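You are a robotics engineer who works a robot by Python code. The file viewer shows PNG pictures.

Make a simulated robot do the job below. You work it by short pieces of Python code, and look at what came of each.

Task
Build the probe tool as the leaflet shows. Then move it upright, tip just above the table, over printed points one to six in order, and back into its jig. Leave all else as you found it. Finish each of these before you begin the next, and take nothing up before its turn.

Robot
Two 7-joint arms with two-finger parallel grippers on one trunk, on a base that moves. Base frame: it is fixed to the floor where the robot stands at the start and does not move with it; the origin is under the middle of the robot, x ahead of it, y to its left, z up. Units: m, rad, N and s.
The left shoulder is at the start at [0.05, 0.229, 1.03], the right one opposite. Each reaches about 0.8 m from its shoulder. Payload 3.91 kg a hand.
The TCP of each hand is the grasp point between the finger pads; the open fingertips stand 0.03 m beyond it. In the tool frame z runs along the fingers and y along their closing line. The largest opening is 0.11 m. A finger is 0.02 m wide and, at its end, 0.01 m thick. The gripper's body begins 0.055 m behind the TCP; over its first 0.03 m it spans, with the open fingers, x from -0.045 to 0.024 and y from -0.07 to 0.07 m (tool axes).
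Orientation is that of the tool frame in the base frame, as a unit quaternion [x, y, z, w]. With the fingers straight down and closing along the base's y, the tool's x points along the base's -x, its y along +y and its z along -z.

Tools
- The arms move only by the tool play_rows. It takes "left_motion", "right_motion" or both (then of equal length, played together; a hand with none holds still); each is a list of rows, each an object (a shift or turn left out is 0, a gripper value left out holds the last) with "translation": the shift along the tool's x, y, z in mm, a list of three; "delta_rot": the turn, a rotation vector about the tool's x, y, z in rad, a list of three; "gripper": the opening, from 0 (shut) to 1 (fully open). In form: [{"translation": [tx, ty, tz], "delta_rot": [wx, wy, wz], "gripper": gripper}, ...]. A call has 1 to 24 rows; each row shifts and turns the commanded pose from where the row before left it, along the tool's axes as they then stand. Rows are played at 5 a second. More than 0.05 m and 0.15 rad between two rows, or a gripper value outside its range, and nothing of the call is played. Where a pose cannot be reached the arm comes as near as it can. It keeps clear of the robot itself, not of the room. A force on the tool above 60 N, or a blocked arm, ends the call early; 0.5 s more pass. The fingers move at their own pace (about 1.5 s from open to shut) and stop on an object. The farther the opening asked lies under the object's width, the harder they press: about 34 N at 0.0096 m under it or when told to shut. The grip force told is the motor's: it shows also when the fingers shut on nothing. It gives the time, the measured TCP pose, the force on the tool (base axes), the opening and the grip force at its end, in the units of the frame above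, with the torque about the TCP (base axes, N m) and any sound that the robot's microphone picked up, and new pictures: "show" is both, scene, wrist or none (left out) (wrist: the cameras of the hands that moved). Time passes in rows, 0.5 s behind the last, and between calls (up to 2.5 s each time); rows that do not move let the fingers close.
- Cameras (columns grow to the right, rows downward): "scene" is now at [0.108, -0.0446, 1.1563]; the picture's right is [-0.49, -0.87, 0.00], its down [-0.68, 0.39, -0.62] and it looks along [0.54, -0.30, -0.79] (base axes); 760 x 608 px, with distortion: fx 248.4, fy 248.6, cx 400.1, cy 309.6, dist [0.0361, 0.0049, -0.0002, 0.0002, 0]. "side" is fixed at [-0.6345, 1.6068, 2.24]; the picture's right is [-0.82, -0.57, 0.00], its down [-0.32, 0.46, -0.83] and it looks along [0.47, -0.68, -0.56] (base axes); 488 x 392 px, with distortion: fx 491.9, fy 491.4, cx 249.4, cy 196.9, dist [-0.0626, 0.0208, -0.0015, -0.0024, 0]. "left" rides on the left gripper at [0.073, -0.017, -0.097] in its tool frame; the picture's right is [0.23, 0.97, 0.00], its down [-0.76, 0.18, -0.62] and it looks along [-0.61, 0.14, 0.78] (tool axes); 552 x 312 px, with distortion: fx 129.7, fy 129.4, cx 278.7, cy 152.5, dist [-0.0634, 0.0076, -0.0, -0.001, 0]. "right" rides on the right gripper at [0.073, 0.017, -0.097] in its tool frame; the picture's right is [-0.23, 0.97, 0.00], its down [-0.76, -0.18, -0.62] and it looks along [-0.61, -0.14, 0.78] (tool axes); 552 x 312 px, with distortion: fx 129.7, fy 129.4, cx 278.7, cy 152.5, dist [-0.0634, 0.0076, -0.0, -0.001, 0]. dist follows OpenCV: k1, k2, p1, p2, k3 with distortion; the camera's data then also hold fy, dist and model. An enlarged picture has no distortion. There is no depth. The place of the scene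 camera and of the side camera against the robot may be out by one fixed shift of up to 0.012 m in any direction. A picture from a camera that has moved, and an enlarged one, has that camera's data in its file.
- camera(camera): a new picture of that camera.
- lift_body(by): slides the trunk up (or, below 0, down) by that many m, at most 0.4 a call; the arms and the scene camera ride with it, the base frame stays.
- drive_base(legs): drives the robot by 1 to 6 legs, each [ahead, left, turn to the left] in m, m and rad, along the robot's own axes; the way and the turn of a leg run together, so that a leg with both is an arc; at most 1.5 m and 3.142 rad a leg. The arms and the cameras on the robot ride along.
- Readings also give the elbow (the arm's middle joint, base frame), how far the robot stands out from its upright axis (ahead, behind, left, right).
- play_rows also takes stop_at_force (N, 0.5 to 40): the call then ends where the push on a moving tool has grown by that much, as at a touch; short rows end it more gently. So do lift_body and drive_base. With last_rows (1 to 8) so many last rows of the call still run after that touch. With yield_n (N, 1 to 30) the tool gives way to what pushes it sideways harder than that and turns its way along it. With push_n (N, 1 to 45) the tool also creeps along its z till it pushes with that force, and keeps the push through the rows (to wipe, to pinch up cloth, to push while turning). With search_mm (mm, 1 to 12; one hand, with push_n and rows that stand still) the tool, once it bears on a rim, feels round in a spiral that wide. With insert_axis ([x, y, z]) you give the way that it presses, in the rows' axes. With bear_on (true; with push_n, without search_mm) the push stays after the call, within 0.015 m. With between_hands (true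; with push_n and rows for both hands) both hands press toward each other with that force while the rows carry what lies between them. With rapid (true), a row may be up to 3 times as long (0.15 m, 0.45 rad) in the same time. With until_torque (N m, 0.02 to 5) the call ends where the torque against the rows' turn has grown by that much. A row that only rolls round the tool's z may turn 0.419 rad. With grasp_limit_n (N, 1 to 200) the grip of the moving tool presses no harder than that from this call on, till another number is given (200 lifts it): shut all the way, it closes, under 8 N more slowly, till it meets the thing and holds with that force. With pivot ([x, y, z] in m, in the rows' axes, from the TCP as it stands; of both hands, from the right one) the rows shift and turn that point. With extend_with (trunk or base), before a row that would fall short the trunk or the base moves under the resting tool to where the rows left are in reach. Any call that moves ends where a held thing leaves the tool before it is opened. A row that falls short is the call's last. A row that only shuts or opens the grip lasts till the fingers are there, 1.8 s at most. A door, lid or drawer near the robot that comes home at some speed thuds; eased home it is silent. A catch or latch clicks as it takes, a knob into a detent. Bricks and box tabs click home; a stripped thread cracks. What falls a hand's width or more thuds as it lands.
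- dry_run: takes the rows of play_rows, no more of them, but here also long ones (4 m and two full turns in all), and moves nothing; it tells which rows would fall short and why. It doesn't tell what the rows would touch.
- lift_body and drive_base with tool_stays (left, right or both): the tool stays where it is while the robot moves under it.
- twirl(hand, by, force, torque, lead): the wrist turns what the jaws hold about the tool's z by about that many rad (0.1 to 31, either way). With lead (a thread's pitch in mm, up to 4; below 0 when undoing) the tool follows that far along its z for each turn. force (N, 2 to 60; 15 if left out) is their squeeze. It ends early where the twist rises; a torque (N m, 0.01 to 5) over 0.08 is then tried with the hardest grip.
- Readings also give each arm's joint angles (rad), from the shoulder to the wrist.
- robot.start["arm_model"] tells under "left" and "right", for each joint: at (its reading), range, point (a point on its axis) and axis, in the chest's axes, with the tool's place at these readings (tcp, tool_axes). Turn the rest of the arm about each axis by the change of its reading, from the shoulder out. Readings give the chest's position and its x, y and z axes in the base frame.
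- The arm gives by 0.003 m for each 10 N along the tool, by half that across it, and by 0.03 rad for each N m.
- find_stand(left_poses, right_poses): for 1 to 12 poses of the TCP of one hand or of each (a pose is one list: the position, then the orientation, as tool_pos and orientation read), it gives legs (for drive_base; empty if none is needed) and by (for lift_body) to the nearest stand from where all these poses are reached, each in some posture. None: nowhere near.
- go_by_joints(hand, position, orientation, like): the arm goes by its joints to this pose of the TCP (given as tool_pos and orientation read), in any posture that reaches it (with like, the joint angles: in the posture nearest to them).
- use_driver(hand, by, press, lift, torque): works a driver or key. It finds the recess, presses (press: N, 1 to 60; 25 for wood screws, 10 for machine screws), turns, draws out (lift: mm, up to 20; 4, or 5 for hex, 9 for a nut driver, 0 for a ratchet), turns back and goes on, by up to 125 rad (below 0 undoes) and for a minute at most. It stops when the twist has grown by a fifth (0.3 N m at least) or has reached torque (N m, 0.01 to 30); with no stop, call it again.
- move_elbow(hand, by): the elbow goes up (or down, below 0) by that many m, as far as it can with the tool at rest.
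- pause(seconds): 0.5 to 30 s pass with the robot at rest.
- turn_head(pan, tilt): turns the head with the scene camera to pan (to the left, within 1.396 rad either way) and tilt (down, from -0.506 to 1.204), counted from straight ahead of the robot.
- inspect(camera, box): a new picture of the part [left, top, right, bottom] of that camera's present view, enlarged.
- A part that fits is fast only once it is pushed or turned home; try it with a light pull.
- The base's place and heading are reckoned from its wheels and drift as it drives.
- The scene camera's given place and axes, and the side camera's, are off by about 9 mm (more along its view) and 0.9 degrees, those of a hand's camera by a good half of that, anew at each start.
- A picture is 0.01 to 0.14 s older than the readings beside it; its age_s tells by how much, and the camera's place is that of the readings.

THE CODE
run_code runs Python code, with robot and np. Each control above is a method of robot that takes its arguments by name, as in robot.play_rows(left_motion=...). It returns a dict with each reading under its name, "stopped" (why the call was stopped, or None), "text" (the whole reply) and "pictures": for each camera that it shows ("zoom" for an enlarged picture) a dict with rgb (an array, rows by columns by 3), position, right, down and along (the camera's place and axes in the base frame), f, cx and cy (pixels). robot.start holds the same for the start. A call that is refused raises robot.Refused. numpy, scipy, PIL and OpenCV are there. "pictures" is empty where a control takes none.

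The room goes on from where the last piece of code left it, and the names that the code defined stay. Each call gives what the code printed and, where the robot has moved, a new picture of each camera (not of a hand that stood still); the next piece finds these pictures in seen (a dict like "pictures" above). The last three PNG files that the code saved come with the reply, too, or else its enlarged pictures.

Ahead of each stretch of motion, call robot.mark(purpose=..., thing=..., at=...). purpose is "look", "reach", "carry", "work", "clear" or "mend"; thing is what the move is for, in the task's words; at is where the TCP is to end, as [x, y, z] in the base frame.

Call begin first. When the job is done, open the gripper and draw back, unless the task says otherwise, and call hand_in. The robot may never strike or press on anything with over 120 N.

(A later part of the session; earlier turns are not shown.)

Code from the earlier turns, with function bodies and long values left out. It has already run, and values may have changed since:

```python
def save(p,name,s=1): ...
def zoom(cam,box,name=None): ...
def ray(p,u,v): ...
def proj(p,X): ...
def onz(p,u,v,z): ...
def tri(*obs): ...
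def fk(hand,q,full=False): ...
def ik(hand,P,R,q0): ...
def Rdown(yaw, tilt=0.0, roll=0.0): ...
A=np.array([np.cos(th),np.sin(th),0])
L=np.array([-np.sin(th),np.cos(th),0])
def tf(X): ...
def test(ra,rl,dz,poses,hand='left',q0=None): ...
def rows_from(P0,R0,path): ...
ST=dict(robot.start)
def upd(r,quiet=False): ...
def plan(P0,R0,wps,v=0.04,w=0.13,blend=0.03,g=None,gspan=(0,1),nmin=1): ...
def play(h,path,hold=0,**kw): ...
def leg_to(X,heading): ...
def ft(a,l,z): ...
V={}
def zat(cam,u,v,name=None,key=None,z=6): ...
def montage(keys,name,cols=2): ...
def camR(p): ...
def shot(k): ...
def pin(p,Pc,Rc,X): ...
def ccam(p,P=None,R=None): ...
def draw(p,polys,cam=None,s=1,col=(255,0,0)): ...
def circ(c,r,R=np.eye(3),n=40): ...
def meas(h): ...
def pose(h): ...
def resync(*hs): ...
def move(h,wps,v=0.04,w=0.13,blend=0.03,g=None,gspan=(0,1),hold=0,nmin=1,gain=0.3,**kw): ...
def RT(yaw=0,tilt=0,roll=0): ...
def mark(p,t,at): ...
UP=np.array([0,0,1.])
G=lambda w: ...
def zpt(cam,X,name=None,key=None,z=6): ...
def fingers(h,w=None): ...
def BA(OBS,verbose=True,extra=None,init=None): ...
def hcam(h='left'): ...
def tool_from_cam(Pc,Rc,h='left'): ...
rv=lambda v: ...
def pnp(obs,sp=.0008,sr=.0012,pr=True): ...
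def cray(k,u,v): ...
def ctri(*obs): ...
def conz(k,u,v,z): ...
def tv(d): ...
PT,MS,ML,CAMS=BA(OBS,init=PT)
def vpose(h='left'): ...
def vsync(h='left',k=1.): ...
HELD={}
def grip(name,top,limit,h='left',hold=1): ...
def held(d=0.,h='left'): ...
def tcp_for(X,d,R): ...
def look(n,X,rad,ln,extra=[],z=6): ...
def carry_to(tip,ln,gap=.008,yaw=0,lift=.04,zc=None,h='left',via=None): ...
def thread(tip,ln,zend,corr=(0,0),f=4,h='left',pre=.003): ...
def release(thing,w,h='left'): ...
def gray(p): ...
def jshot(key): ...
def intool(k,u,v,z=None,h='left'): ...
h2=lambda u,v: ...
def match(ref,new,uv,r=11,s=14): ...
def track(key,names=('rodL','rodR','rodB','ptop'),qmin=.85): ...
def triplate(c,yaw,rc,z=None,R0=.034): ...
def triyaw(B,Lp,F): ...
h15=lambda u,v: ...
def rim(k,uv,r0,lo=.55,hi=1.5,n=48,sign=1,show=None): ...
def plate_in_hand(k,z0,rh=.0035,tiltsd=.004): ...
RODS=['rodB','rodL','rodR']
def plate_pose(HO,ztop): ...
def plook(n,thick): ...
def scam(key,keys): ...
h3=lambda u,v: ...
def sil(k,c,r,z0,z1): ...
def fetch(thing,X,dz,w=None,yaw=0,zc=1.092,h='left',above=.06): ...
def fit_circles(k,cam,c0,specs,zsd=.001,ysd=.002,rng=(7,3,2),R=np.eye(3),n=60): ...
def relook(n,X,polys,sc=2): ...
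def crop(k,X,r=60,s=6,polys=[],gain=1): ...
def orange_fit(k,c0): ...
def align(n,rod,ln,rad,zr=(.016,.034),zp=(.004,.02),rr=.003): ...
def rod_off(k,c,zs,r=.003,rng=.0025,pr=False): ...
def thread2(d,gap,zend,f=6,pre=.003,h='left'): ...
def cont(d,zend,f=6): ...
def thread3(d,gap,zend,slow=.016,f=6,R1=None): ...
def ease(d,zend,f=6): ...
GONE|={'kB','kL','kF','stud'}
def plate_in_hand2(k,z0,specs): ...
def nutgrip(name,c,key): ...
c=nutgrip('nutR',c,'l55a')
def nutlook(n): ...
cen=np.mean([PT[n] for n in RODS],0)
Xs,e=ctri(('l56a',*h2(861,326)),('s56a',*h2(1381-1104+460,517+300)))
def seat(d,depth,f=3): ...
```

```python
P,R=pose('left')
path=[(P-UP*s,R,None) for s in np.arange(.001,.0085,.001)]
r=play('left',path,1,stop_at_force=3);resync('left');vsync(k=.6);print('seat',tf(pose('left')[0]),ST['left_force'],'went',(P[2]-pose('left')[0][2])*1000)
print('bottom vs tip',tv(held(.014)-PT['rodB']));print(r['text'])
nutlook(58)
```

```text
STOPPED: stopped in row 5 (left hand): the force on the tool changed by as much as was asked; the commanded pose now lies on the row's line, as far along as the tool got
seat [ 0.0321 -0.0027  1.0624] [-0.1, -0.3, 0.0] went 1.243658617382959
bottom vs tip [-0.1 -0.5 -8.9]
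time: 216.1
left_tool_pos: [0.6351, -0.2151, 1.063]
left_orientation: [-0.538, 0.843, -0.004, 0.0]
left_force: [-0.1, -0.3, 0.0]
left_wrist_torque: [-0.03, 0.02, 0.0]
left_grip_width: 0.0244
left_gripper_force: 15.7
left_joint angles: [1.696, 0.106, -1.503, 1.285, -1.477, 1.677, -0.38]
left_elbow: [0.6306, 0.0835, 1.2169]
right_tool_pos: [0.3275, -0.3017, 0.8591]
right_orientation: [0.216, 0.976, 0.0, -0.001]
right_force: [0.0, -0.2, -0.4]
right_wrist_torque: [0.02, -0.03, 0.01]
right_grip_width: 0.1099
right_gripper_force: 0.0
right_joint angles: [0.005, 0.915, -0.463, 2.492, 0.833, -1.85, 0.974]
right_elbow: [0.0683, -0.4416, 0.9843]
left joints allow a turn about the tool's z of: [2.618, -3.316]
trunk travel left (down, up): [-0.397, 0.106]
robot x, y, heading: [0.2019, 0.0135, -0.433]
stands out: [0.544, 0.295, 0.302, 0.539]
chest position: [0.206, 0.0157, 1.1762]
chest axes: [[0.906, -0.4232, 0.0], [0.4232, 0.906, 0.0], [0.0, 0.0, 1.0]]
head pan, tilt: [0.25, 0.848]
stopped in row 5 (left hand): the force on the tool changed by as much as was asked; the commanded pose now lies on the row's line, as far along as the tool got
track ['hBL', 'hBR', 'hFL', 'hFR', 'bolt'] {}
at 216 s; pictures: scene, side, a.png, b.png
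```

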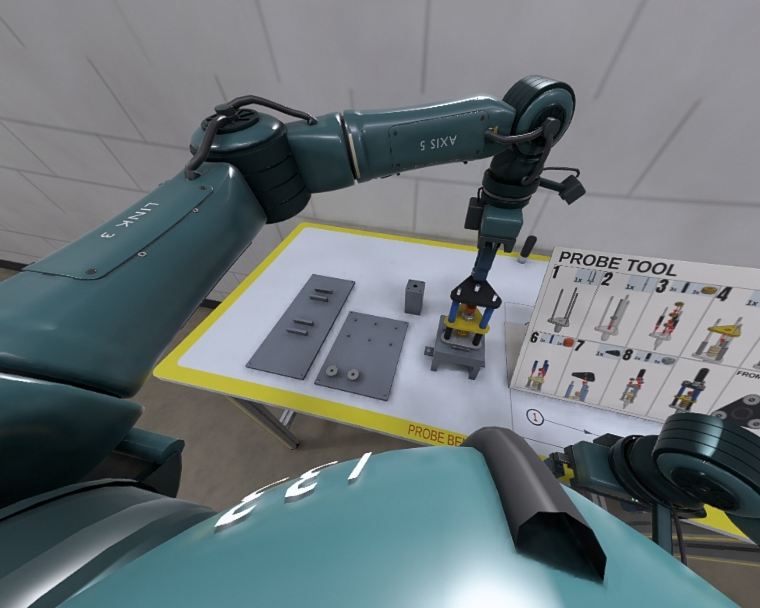

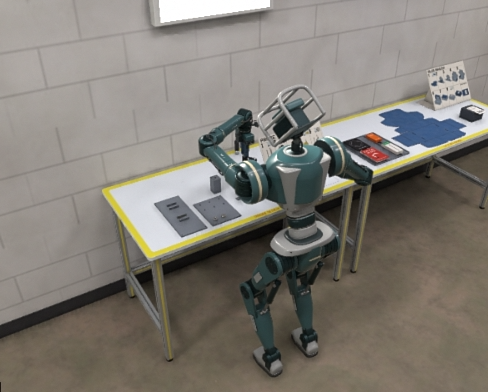

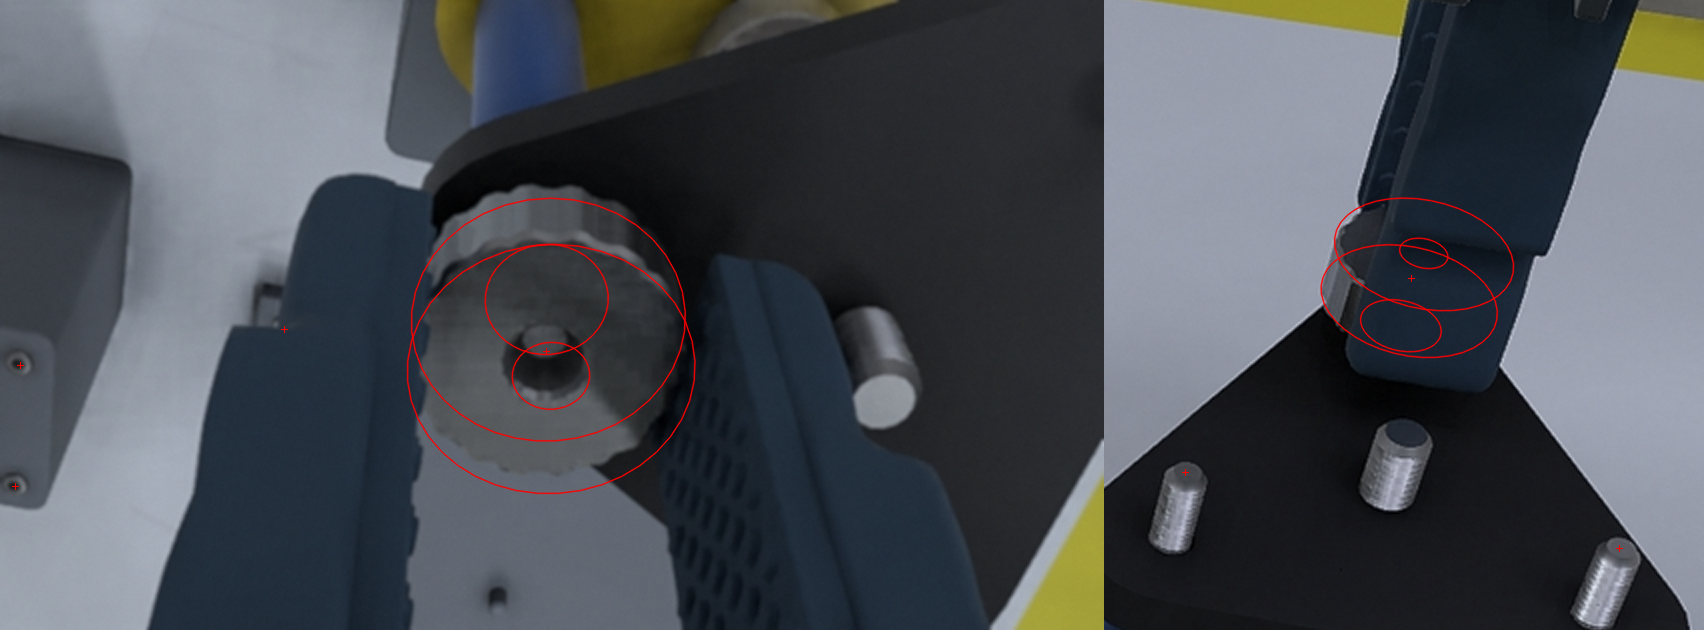

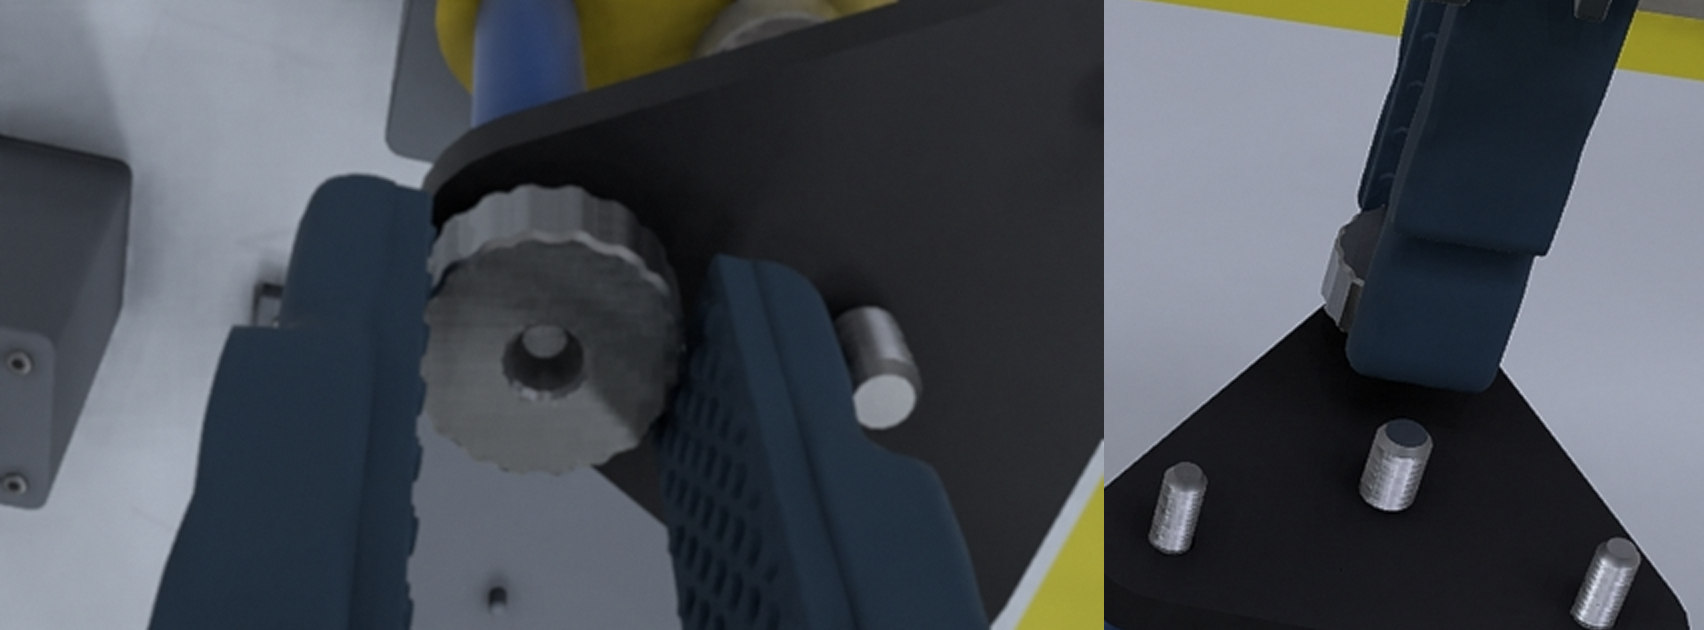

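```python
P=pose('left')[0];mark('work','thumb nut 1',P-UP*.004)
r=upd(robot.twirl(hand='left',by=31,force=15,torque=0.35,lead=1.0));resync('left');print(r['text'])
zpt('scene',PT['rodB'],'b.png','s59');p=zpt('left',PT['rodB'],None,'l59',z=4);save(p,'a.png',2)
```

```text
time: 274.6
left_tool_pos: [0.6381, -0.2149, 1.0577]
left_orientation: [0.538, 0.843, -0.009, -0.002]
left_force: [0.2, 0.4, 0.8]
left_mean force: [0.09, -0.06, 0.03]
left_wrist_torque: [-0.01, -0.02, 0.04]
left_grip_width: 0.0381
left_gripper_force: 0.1
left_joint angles: [1.646, 0.112, -1.442, 1.288, -1.525, 1.71, -2.653]
left_elbow: [0.6343, 0.0851, 1.2018]
right_tool_pos: [0.3275, -0.3017, 0.8591]
right_orientation: [0.216, 0.976, 0.0, -0.001]
right_force: [-0.5, 0.1, -0.8]
right_mean force: [0.19, 0.0, -0.1]
right_wrist_torque: [0.01, -0.01, 0.0]
right_grip_width: 0.1099
right_gripper_force: 0.1
right_joint angles: [0.005, 0.915, -0.463, 2.492, 0.833, -1.85, 0.974]
right_elbow: [0.0683, -0.4416, 0.9843]
trunk travel left (down, up): [-0.397, 0.106]
robot x, y, heading: [0.2019, 0.0135, -0.433]
stands out: [0.544, 0.295, 0.306, 0.539]
chest position: [0.206, 0.0157, 1.1763]
chest axes: [[0.906, -0.4232, 0.0], [0.4232, 0.906, 0.0], [0.0, 0.0, 1.0]]
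head pan, tilt: [0.25, 0.848]
fingers rolled: 17.977
strokes: 7
at 275 s; pictures: scene, left, side, b.png, a.png
```

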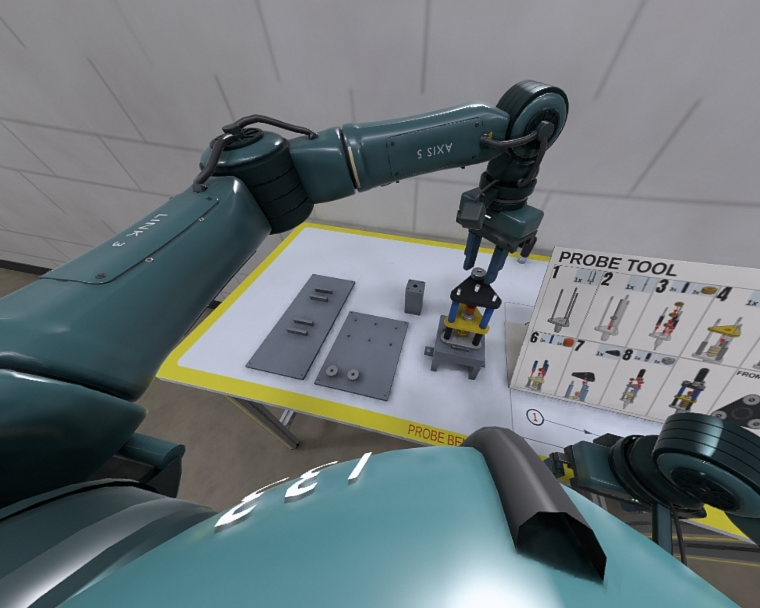

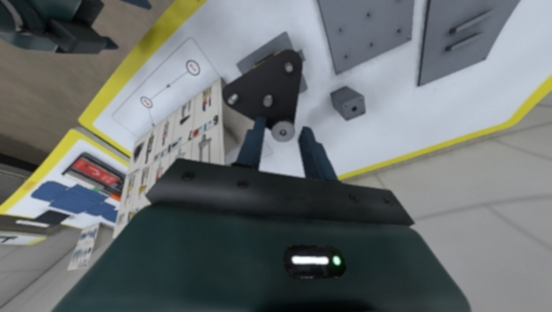

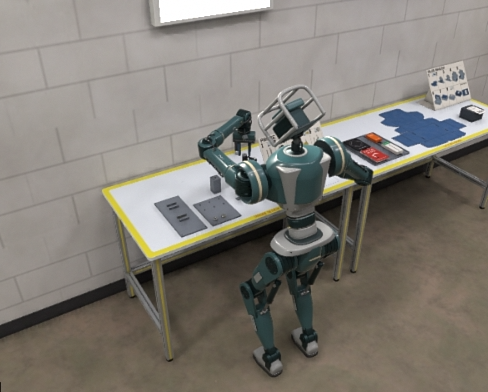

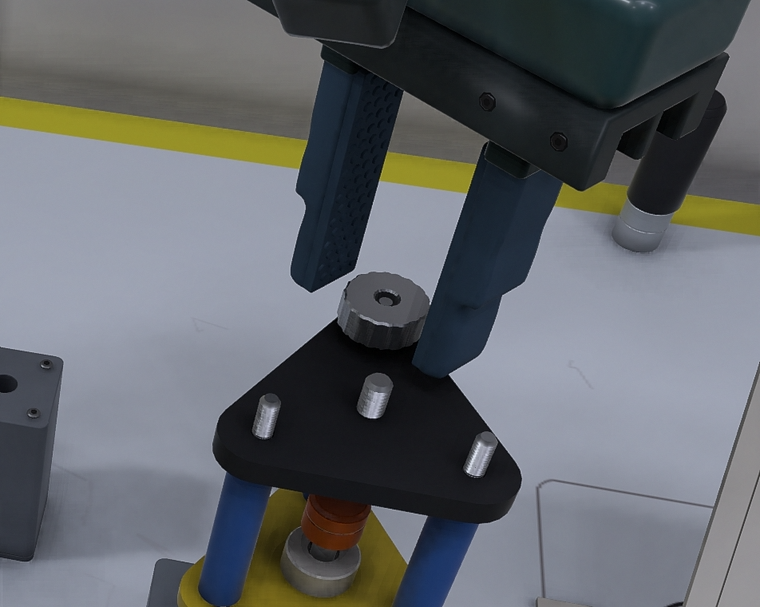

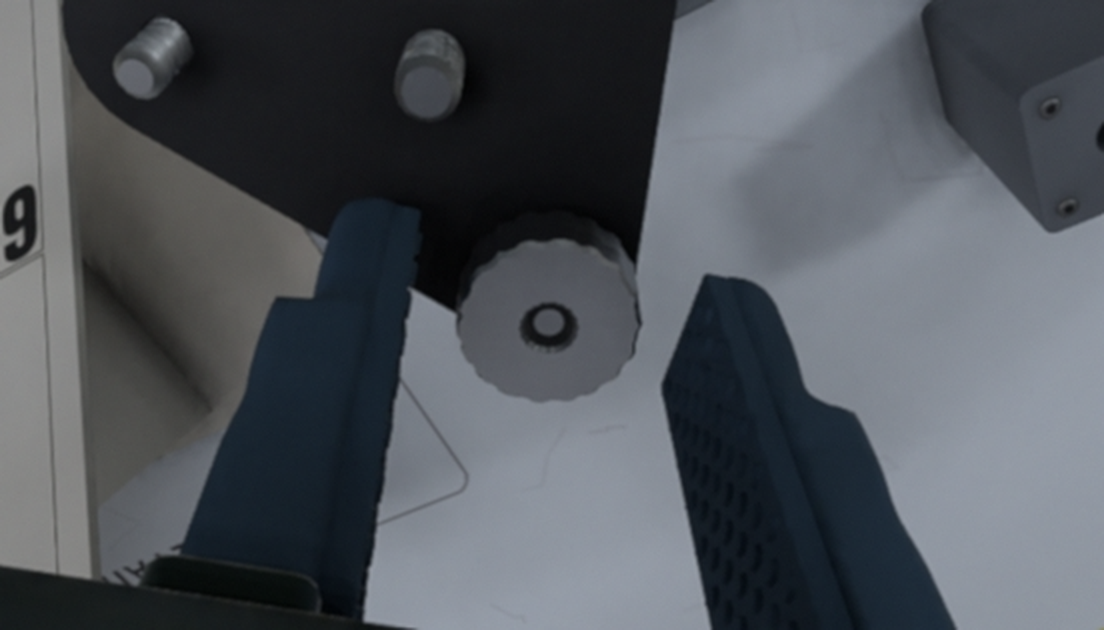

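```python
def brief(r): print([l for l in r['text'].split('\n') if not l.startswith(('right','chest','head','robot x','stands','trunk','left_joint','left_elbow'))])
r=upd(robot.twirl(hand='left',by=18,force=15,torque=0.35,lead=1.0));resync('left');brief(r)
zpt('scene',PT['rodB'],'b.png','s60');p=zpt('left',PT['rodB'],None,'l60',z=4);save(p,'a.png',2)
```

```text
['time: 341.4', 'left_tool_pos: [0.6357, -0.2162, 1.0563]', 'left_orientation: [0.537, 0.844, -0.004, -0.003]', 'left_force: [1.0, 0.0, 0.1]', 'left_mean force: [0.15, 0.27, -0.2]', 'left_wrist_torque: [0.0, 0.01, 0.01]', 'left_grip_width: 0.0375', 'left_gripper_force: 0.1', 'fingers rolled: 15.708', 'strokes: 8']
at 341 s; pictures: scene, side, b.png, a.png
```

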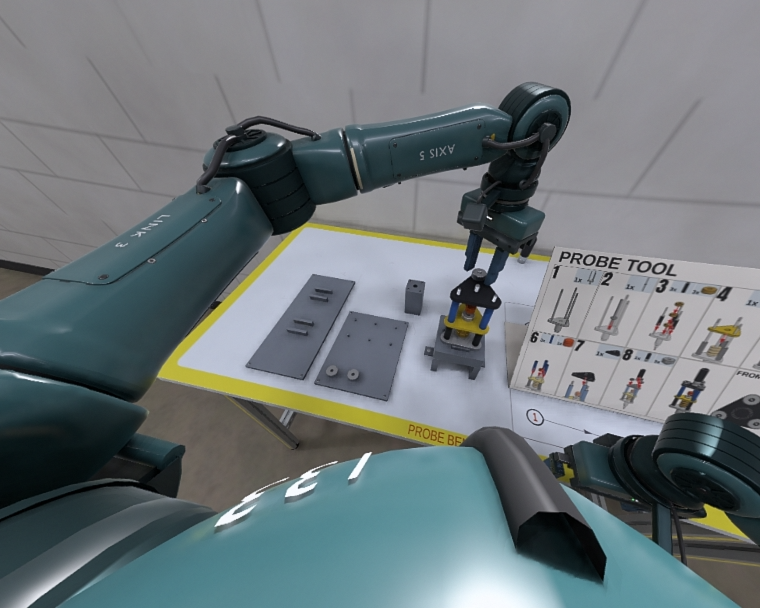

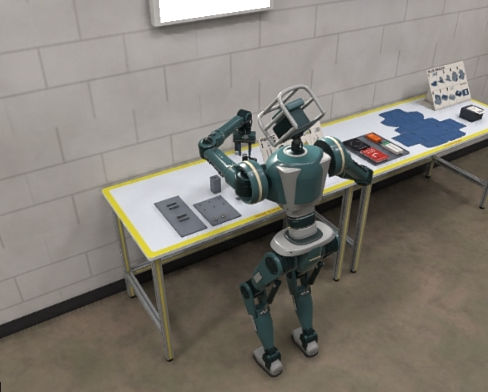

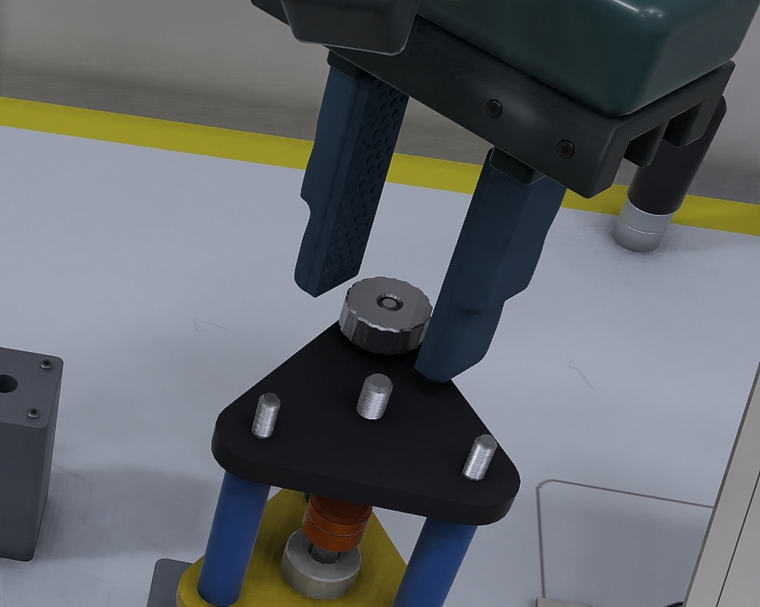

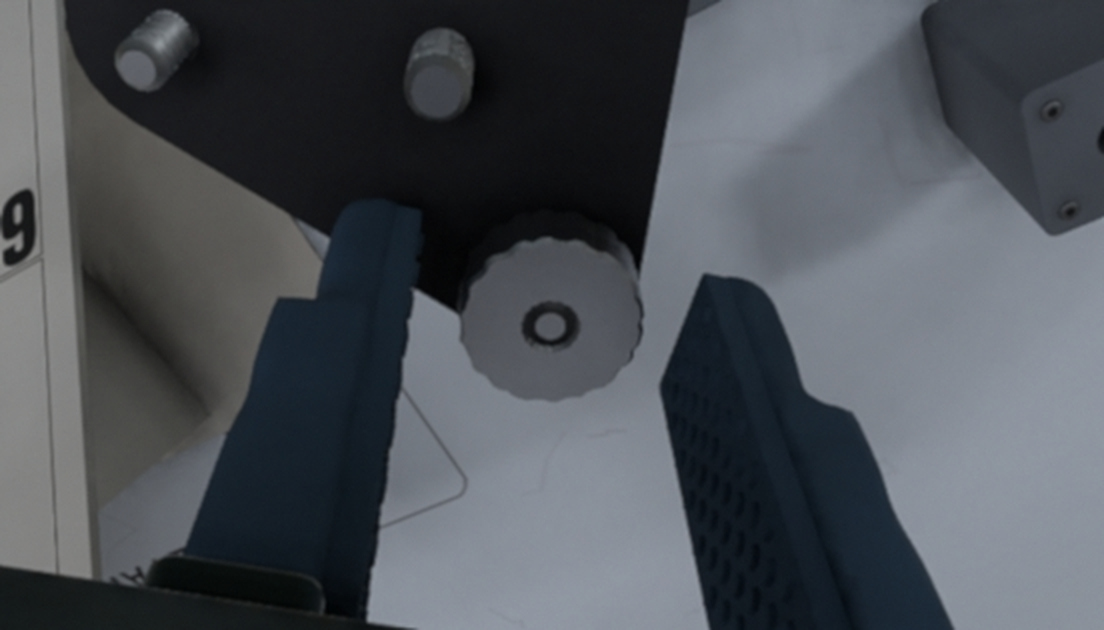

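```python
print({k:v for k,v in r.items() if k not in('pictures','text') and not k.startswith(('right','chest'))})
zpt('left',PT['rodB'],None,'l60b');scam('s60j',['s60'])
save(np.hstack([crop('s59',PT['rodB']-UP*.004,r=60,s=6,gain=1.6),crop('s60',PT['rodB']-UP*.004,r=60,s=6,gain=1.6)]),'a.png')
save(crop('l60b',PT['rodB'],r=90,s=4,gain=1.5),'b.png')
zoom('scene',[650,360,720,420],'c.png')
```

```text
{'stopped': None, 'time': 341.4, 'left_tool_pos': [0.6357, -0.2162, 1.0563], 'left_orientation': [0.537, 0.844, -0.004, -0.003], 'left_force': [1.0, 0.0, 0.1], 'left_mean force': [0.15, 0.27, -0.2], 'left_wrist_torque': [0.0, 0.01, 0.01], 'left_grip_width': 0.0375, 'left_gripper_force': 0.1, 'left_joint angles': [1.642, 0.103, -1.442, 1.281, -1.531, 1.716, -2.651], 'left_elbow': [0.6324, 0.0836, 1.1996], 'trunk travel left (down, up)': [-0.397, 0.106], 'robot x, y, heading': [0.2019, 0.0135, -0.433], 'stands out': [0.543, 0.295, 0.304, 0.539], 'head pan, tilt': [0.25, 0.848], 'fingers rolled': 15.708, 'strokes': 8}
track ['hBL', 'hBR', 'hFL', 'hFR', 'bolt'] {}
at 341 s; pictures: a.png, b.png, c.png
```

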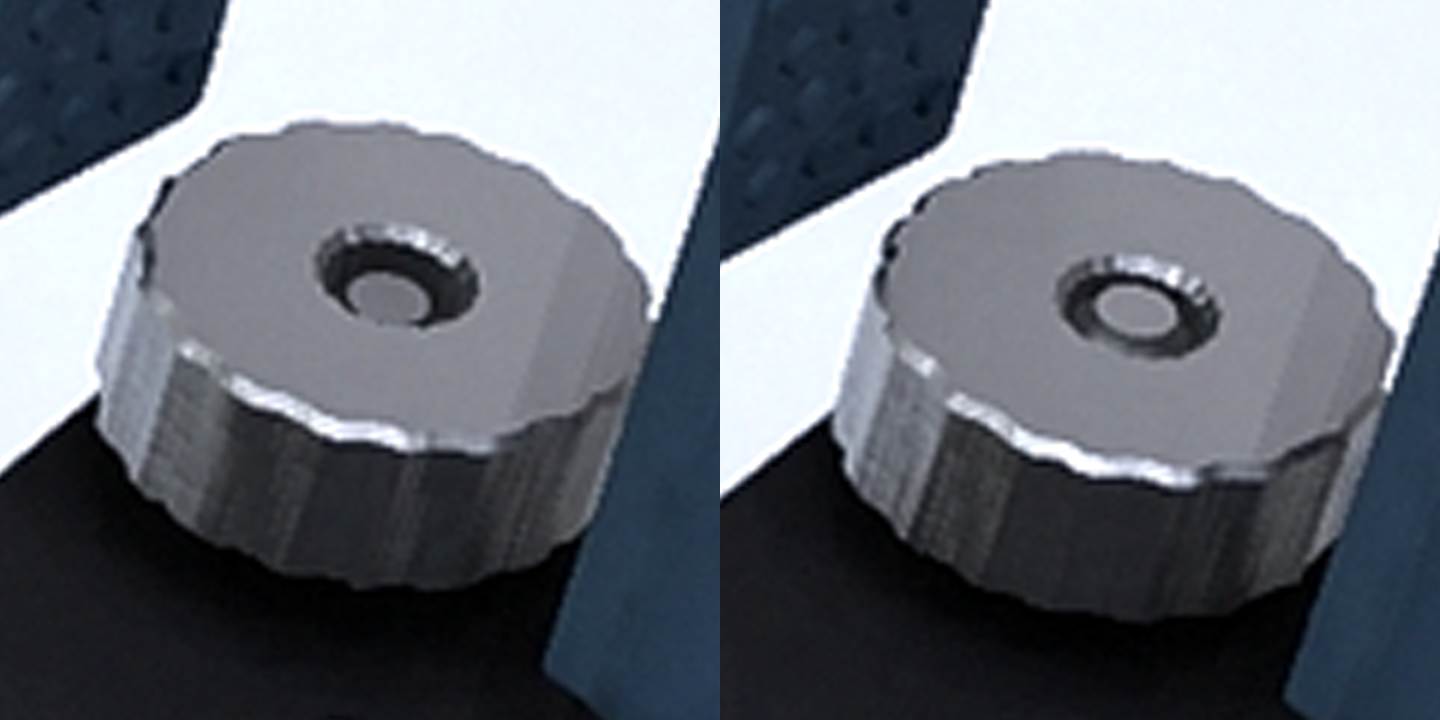

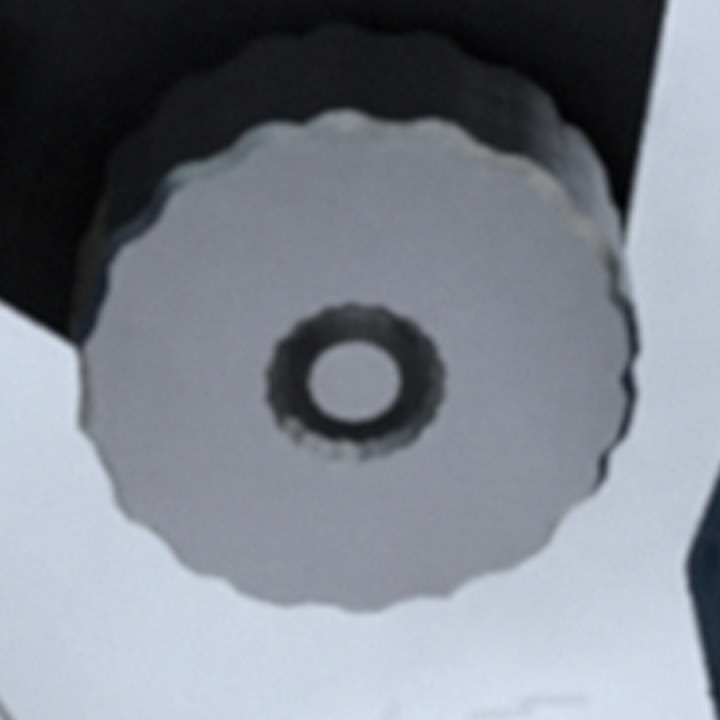

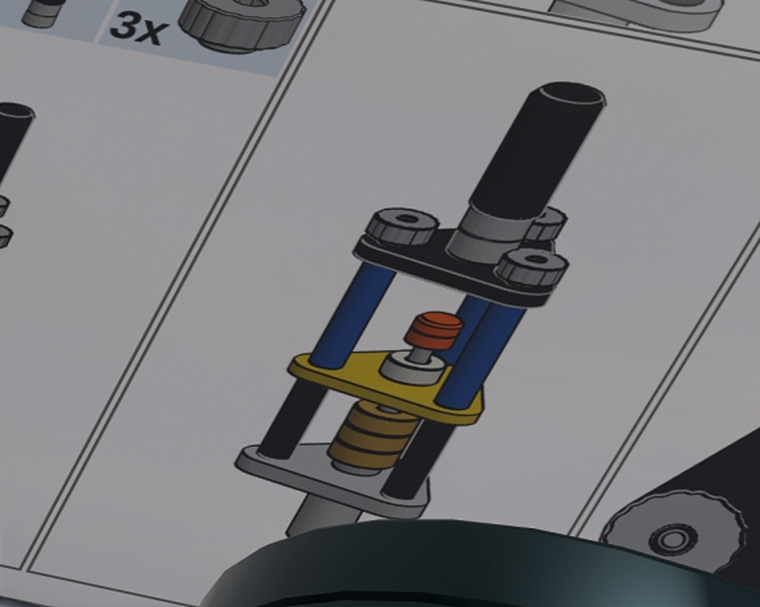

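```python
def roll(ang,g=None,dz=0.,step=.41,h='left',**kw):
    n=int(np.ceil(abs(ang)/step));rows=[{'translation':[0,0,dz/n],'delta_rot':[0,0,ang/n]} for _ in range(n)]
    if g is not None: rows[0]['gripper']=float(g)
    r=upd(robot.play_rows(**{h+'_motion':rows},**kw));resync(h)
    print('roll',round(ang,2),'pos',tf(pose(h)[0]),'j7',ST[h+'_joint angles'][6],'F',ST[h+'_force'],'T',ST[h+'_wrist_torque'],'w',ST[h+'_grip_width'],'gf',ST[h+'_gripper_force'],'t',ST['time'],[l for l in r['text'].split('\n') if l.startswith('heard')]);return r
def shut(limit=200,h='left'):
    r=upd(robot.play_rows(**{h+'_motion':[{'translation':[0,0,0],'gripper':0}]},grasp_limit_n=limit));resync(h);print('shut w',ST[h+'_grip_width'],'gf',ST[h+'_gripper_force'],'F',ST[h+'_force']);return r
mark('work','thumb nut 1',pose('left')[0])
roll(-2.3,g=G(.031))
shut()
r=roll(1.0,step=.08,until_torque=.3);brief(r)
zpt('scene',PT['rodB'],'b.png','s61');p=zpt('left',PT['rodB'],None,'l61',z=4);save(p,'a.png',2)
```

```text
roll -2.3 pos [ 0.0326 -0.0029  1.0559] j7 -0.346 F [0.0, 0.1, 0.0] T [-0.02, -0.02, -0.01] w 0.0312 gf 0.0 t 343.0 []
shut w 0.0243 gf 33.7 F [-0.1, 0.1, 0.4]
STOPPED: stopped in row 7 (left hand): the torque grew by the amount asked; the commanded pose is now the measured one
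roll 1.0 pos [ 0.0325 -0.0028  1.0559] j7 -0.794 F [0.9, -0.3, 0.0] T [0.02, -0.01, -0.05] w 0.024 gf 34.3 t 346.0 []
['time: 346.0', 'left_tool_pos: [0.6354, -0.216, 1.0559]', 'left_orientation: [-0.353, 0.936, -0.003, -0.006]', 'left_force: [0.9, -0.3, 0.0]', 'left_wrist_torque: [0.02, -0.01, -0.05]', 'left_grip_width: 0.024', 'left_gripper_force: 34.3', "left joints allow a turn about the tool's z of: [2.094, -3.84]", 'stopped in row 7 (left hand): the torque grew by the amount asked; the commanded pose is now the measured one']
at 346 s; pictures: scene, left, side, b.png, a.png
```

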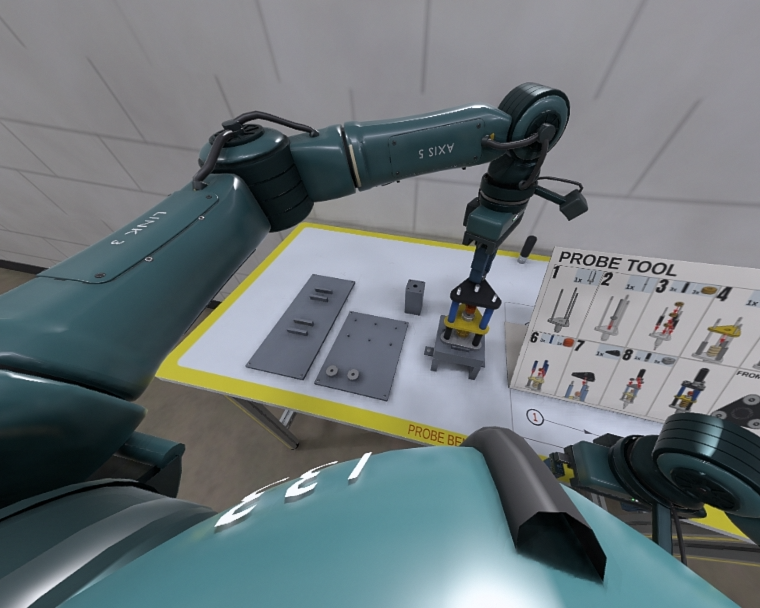

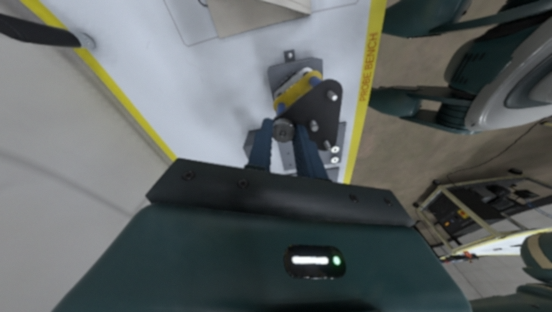

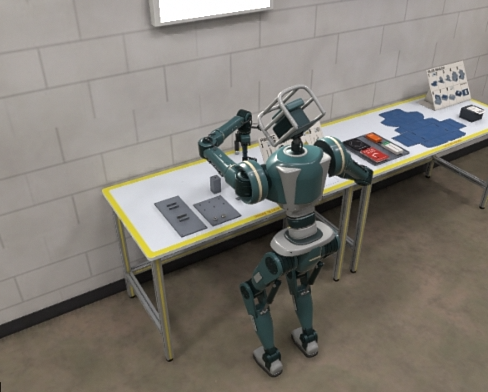

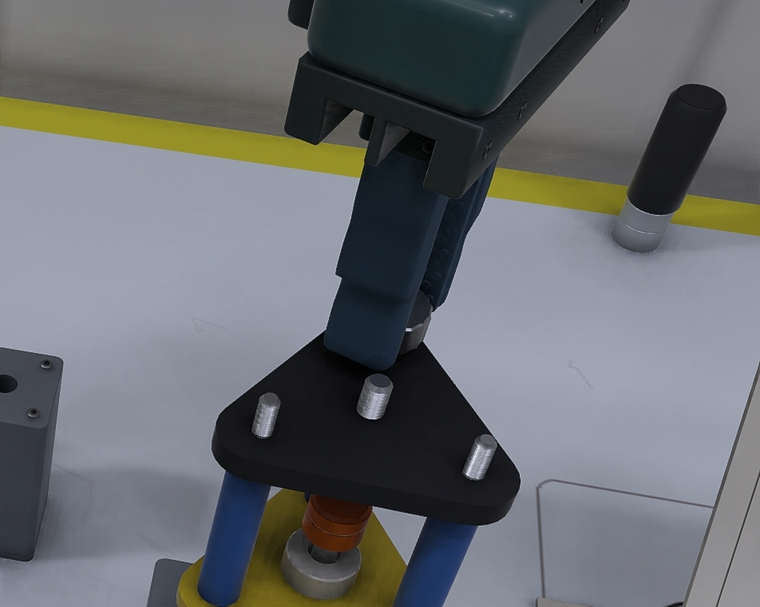

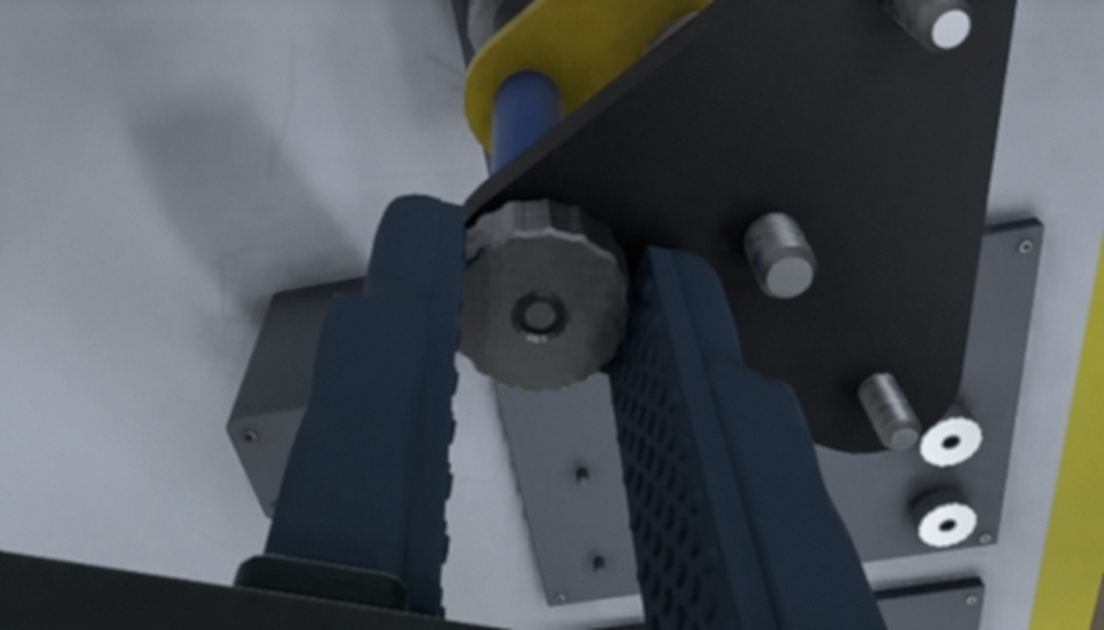

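```python
vsync(k=.6)
release('thumb nut 1',.032)
fetch('thumb nut 2',PT['nutM'],.0245,w=.040,yaw=90,zc=1.10)
pj=jshot('s62j');scam('s62k',['s62j']);save(draw(pj,[[PT[k]] for k in RODS],cam=CAMS['s62j'],s=2)[:700,500:1400],'c.png')
p=zpt('left',PT['nutM'],None,'l62a')
c=fit_circles('l62a',hcam(),[0,0,.0245],[(.0122,0,-1,(0,360))],rng=(10,5,3),zsd=.0007)
save(draw(p,[circ(c,.0125),circ(c,.0037),circ(c+[0,0,.01],.0125)],cam=hcam(),s=2),'a.png')
```

```text
left at [ 0.0325 -0.0028  1.0559] err mm [-0.4  0.1 -0.3] rot [-0.    -0.001 -0.001] F [0.5, 0.6, -0.6] w 0.0322 gf 0.0 t 346.5 left_mean force: [0.15, -0.25, -0.1] right_mean force: [-0.02, -0.03, -0.16]
at grasp, off [-0.5  0.9  0.3] w 0.04 F [0.9, -0.8, -0.4]
track ['hBL', 'hBR', 'hFL', 'hFR', 'bolt'] {}
  circle fit [ 2.24 -1.02 22.85] n 56 med res px 1.02
at 350 s; pictures: scene, left, side, c.png, a.png
```

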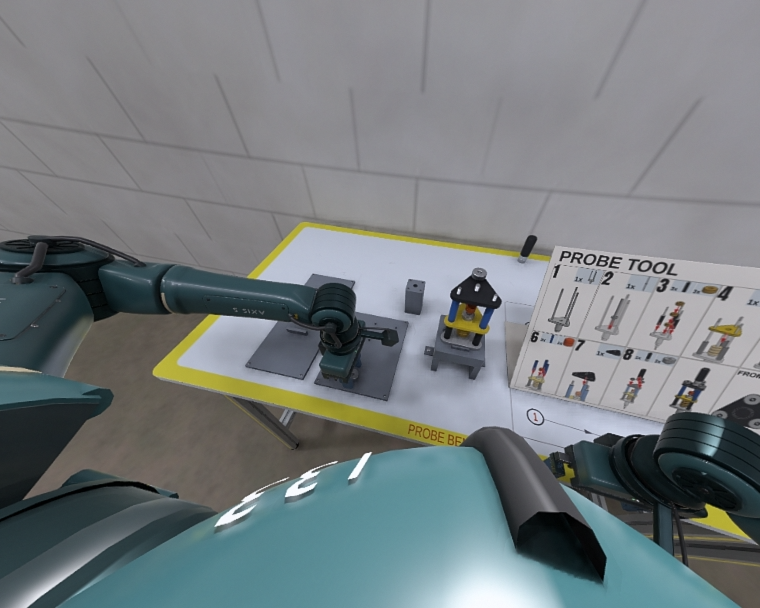

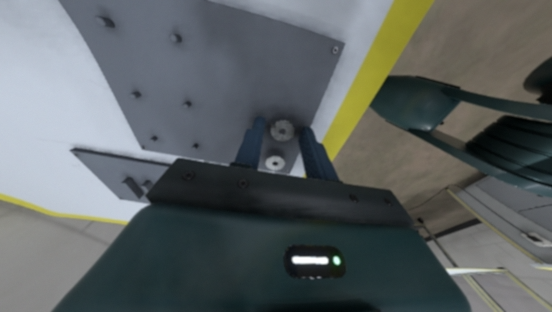

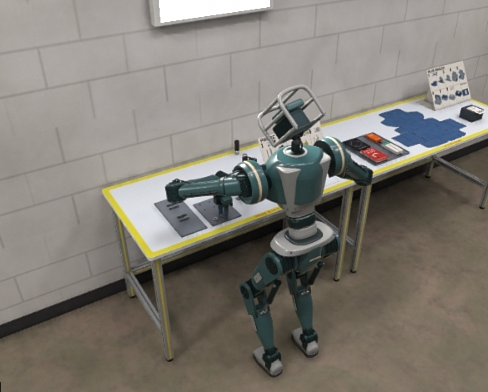

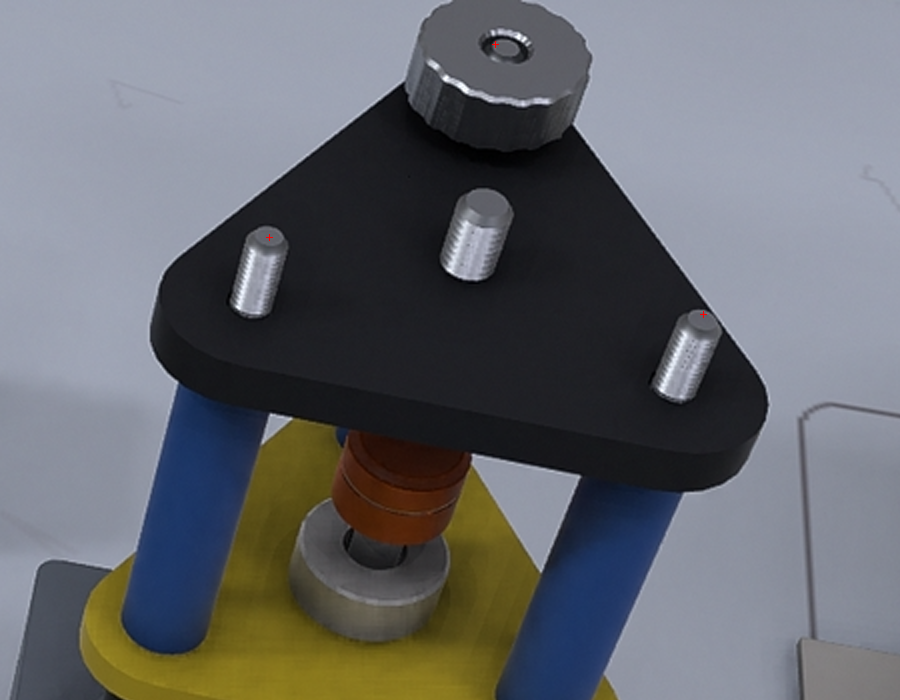

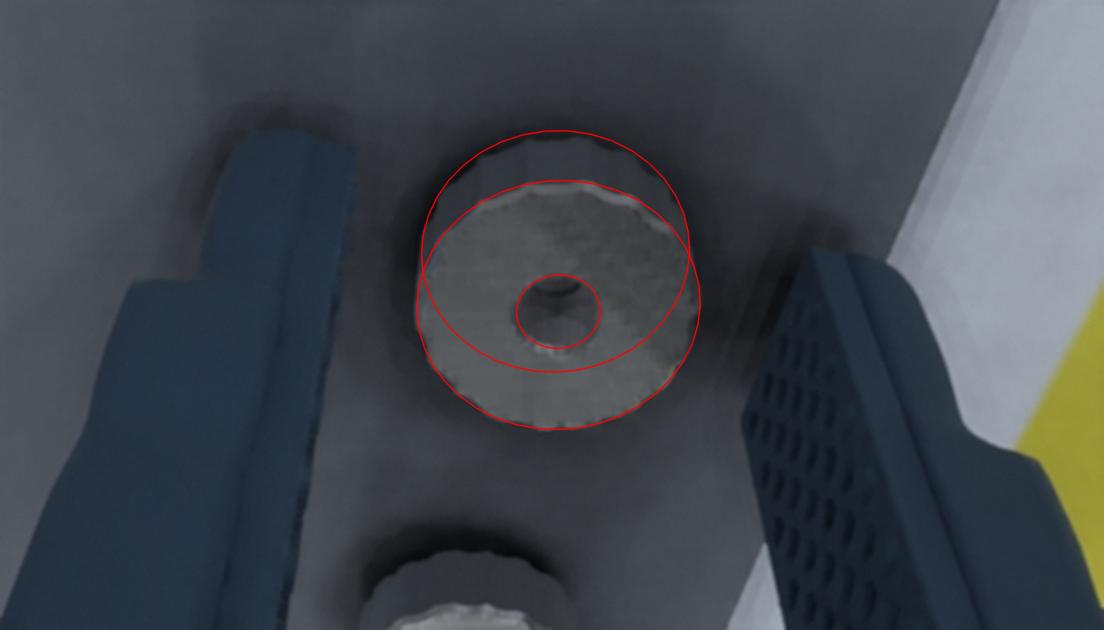

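```python
for n,uv in dict(rodL=(768,236),rodB=(1007,48),rodR=(1202,320)).items():
    X=conz('s62j',*h2(*uv),PT[n][2]);print(n,tv(X-PT[n]));PT[n]=X
def nutgrip(name,c,key):
    P,R=pose('left')
    r=move('left',[(P+R@[c[0],c[1],0],None)],g=0,grasp_limit_n=200,gain=0,hold=4);GONE.add(name);assert .023<ST['left_grip_width']<.028
    p=zpt('left',PT[name],None,key)
    c=fit_circles(key,hcam(),[0,0,c[2]],[(.0124,0,-1,(-65,65)),(.0124,0,-1,(125,235))],rng=(8,4,3),zsd=.0004)
    HELD.update(name=name,top=c,ax=np.array([0,0,-1.]));vsync(k=.5);return c
c=nutgrip('nutM',[.0007,-.0008,.0243],'l63a')
mark('carry','thumb nut 2',[*PT['rodR'][:2],1.062])
carry_to(PT['rodR']+A*.0006,.013,yaw=90,gap=.005,zc=1.09)
def nutlook(n,rod):
    relook(n,held(.01),[circ(held(0),.0125),circ(held(0),.0037),circ(held(.01),.0125),circ(np.r_[PT[rod][:2],1.0205],.003)])
    zpt('left',cen,None,f'l{n}b',z=4);save(draw(V[f'l{n}b'],[[PT[k]] for k in RODS]+[[np.mean([PT[k] for k in RODS],0)-UP*.0011]],s=2),'c.png')
nutlook(64,'rodR')
```

```text
rodL [0.3 0.2 0. ]
rodB [-0.4 -1.7  0. ]
rodR [-1.3  0.2  0. ]
left at [-0.1125  0.2118  0.8458] err mm [-0.9 -0.3  0.5] rot [-0.     0.001  0.   ] F [-0.4, 1.6, 0.3] w 0.0243 gf 34.2 t 350.8 left_mean force: [0.51, -0.08, 0.18] right_mean force: [0.07, 0.11, -0.25]
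  circle fit [ 0.41 -0.04 24.02] n 40 med res px 0.93
left at [-0.0198 -0.0297  1.0753] err mm [-0.   0.3  0.5] rot [0.    0.    0.004] F [0.5, -2.1, -0.3] w 0.0243 gf 33.7 t 354.0
bottom vs tip [-0.1  0.8  4.9] top vs tip [-0.1  0.8 17.9]
track ['hBL', 'hBR', 'hFL', 'bolt'] {}
at 354 s; pictures: scene, left, side, a.png, b.png, c.png
```

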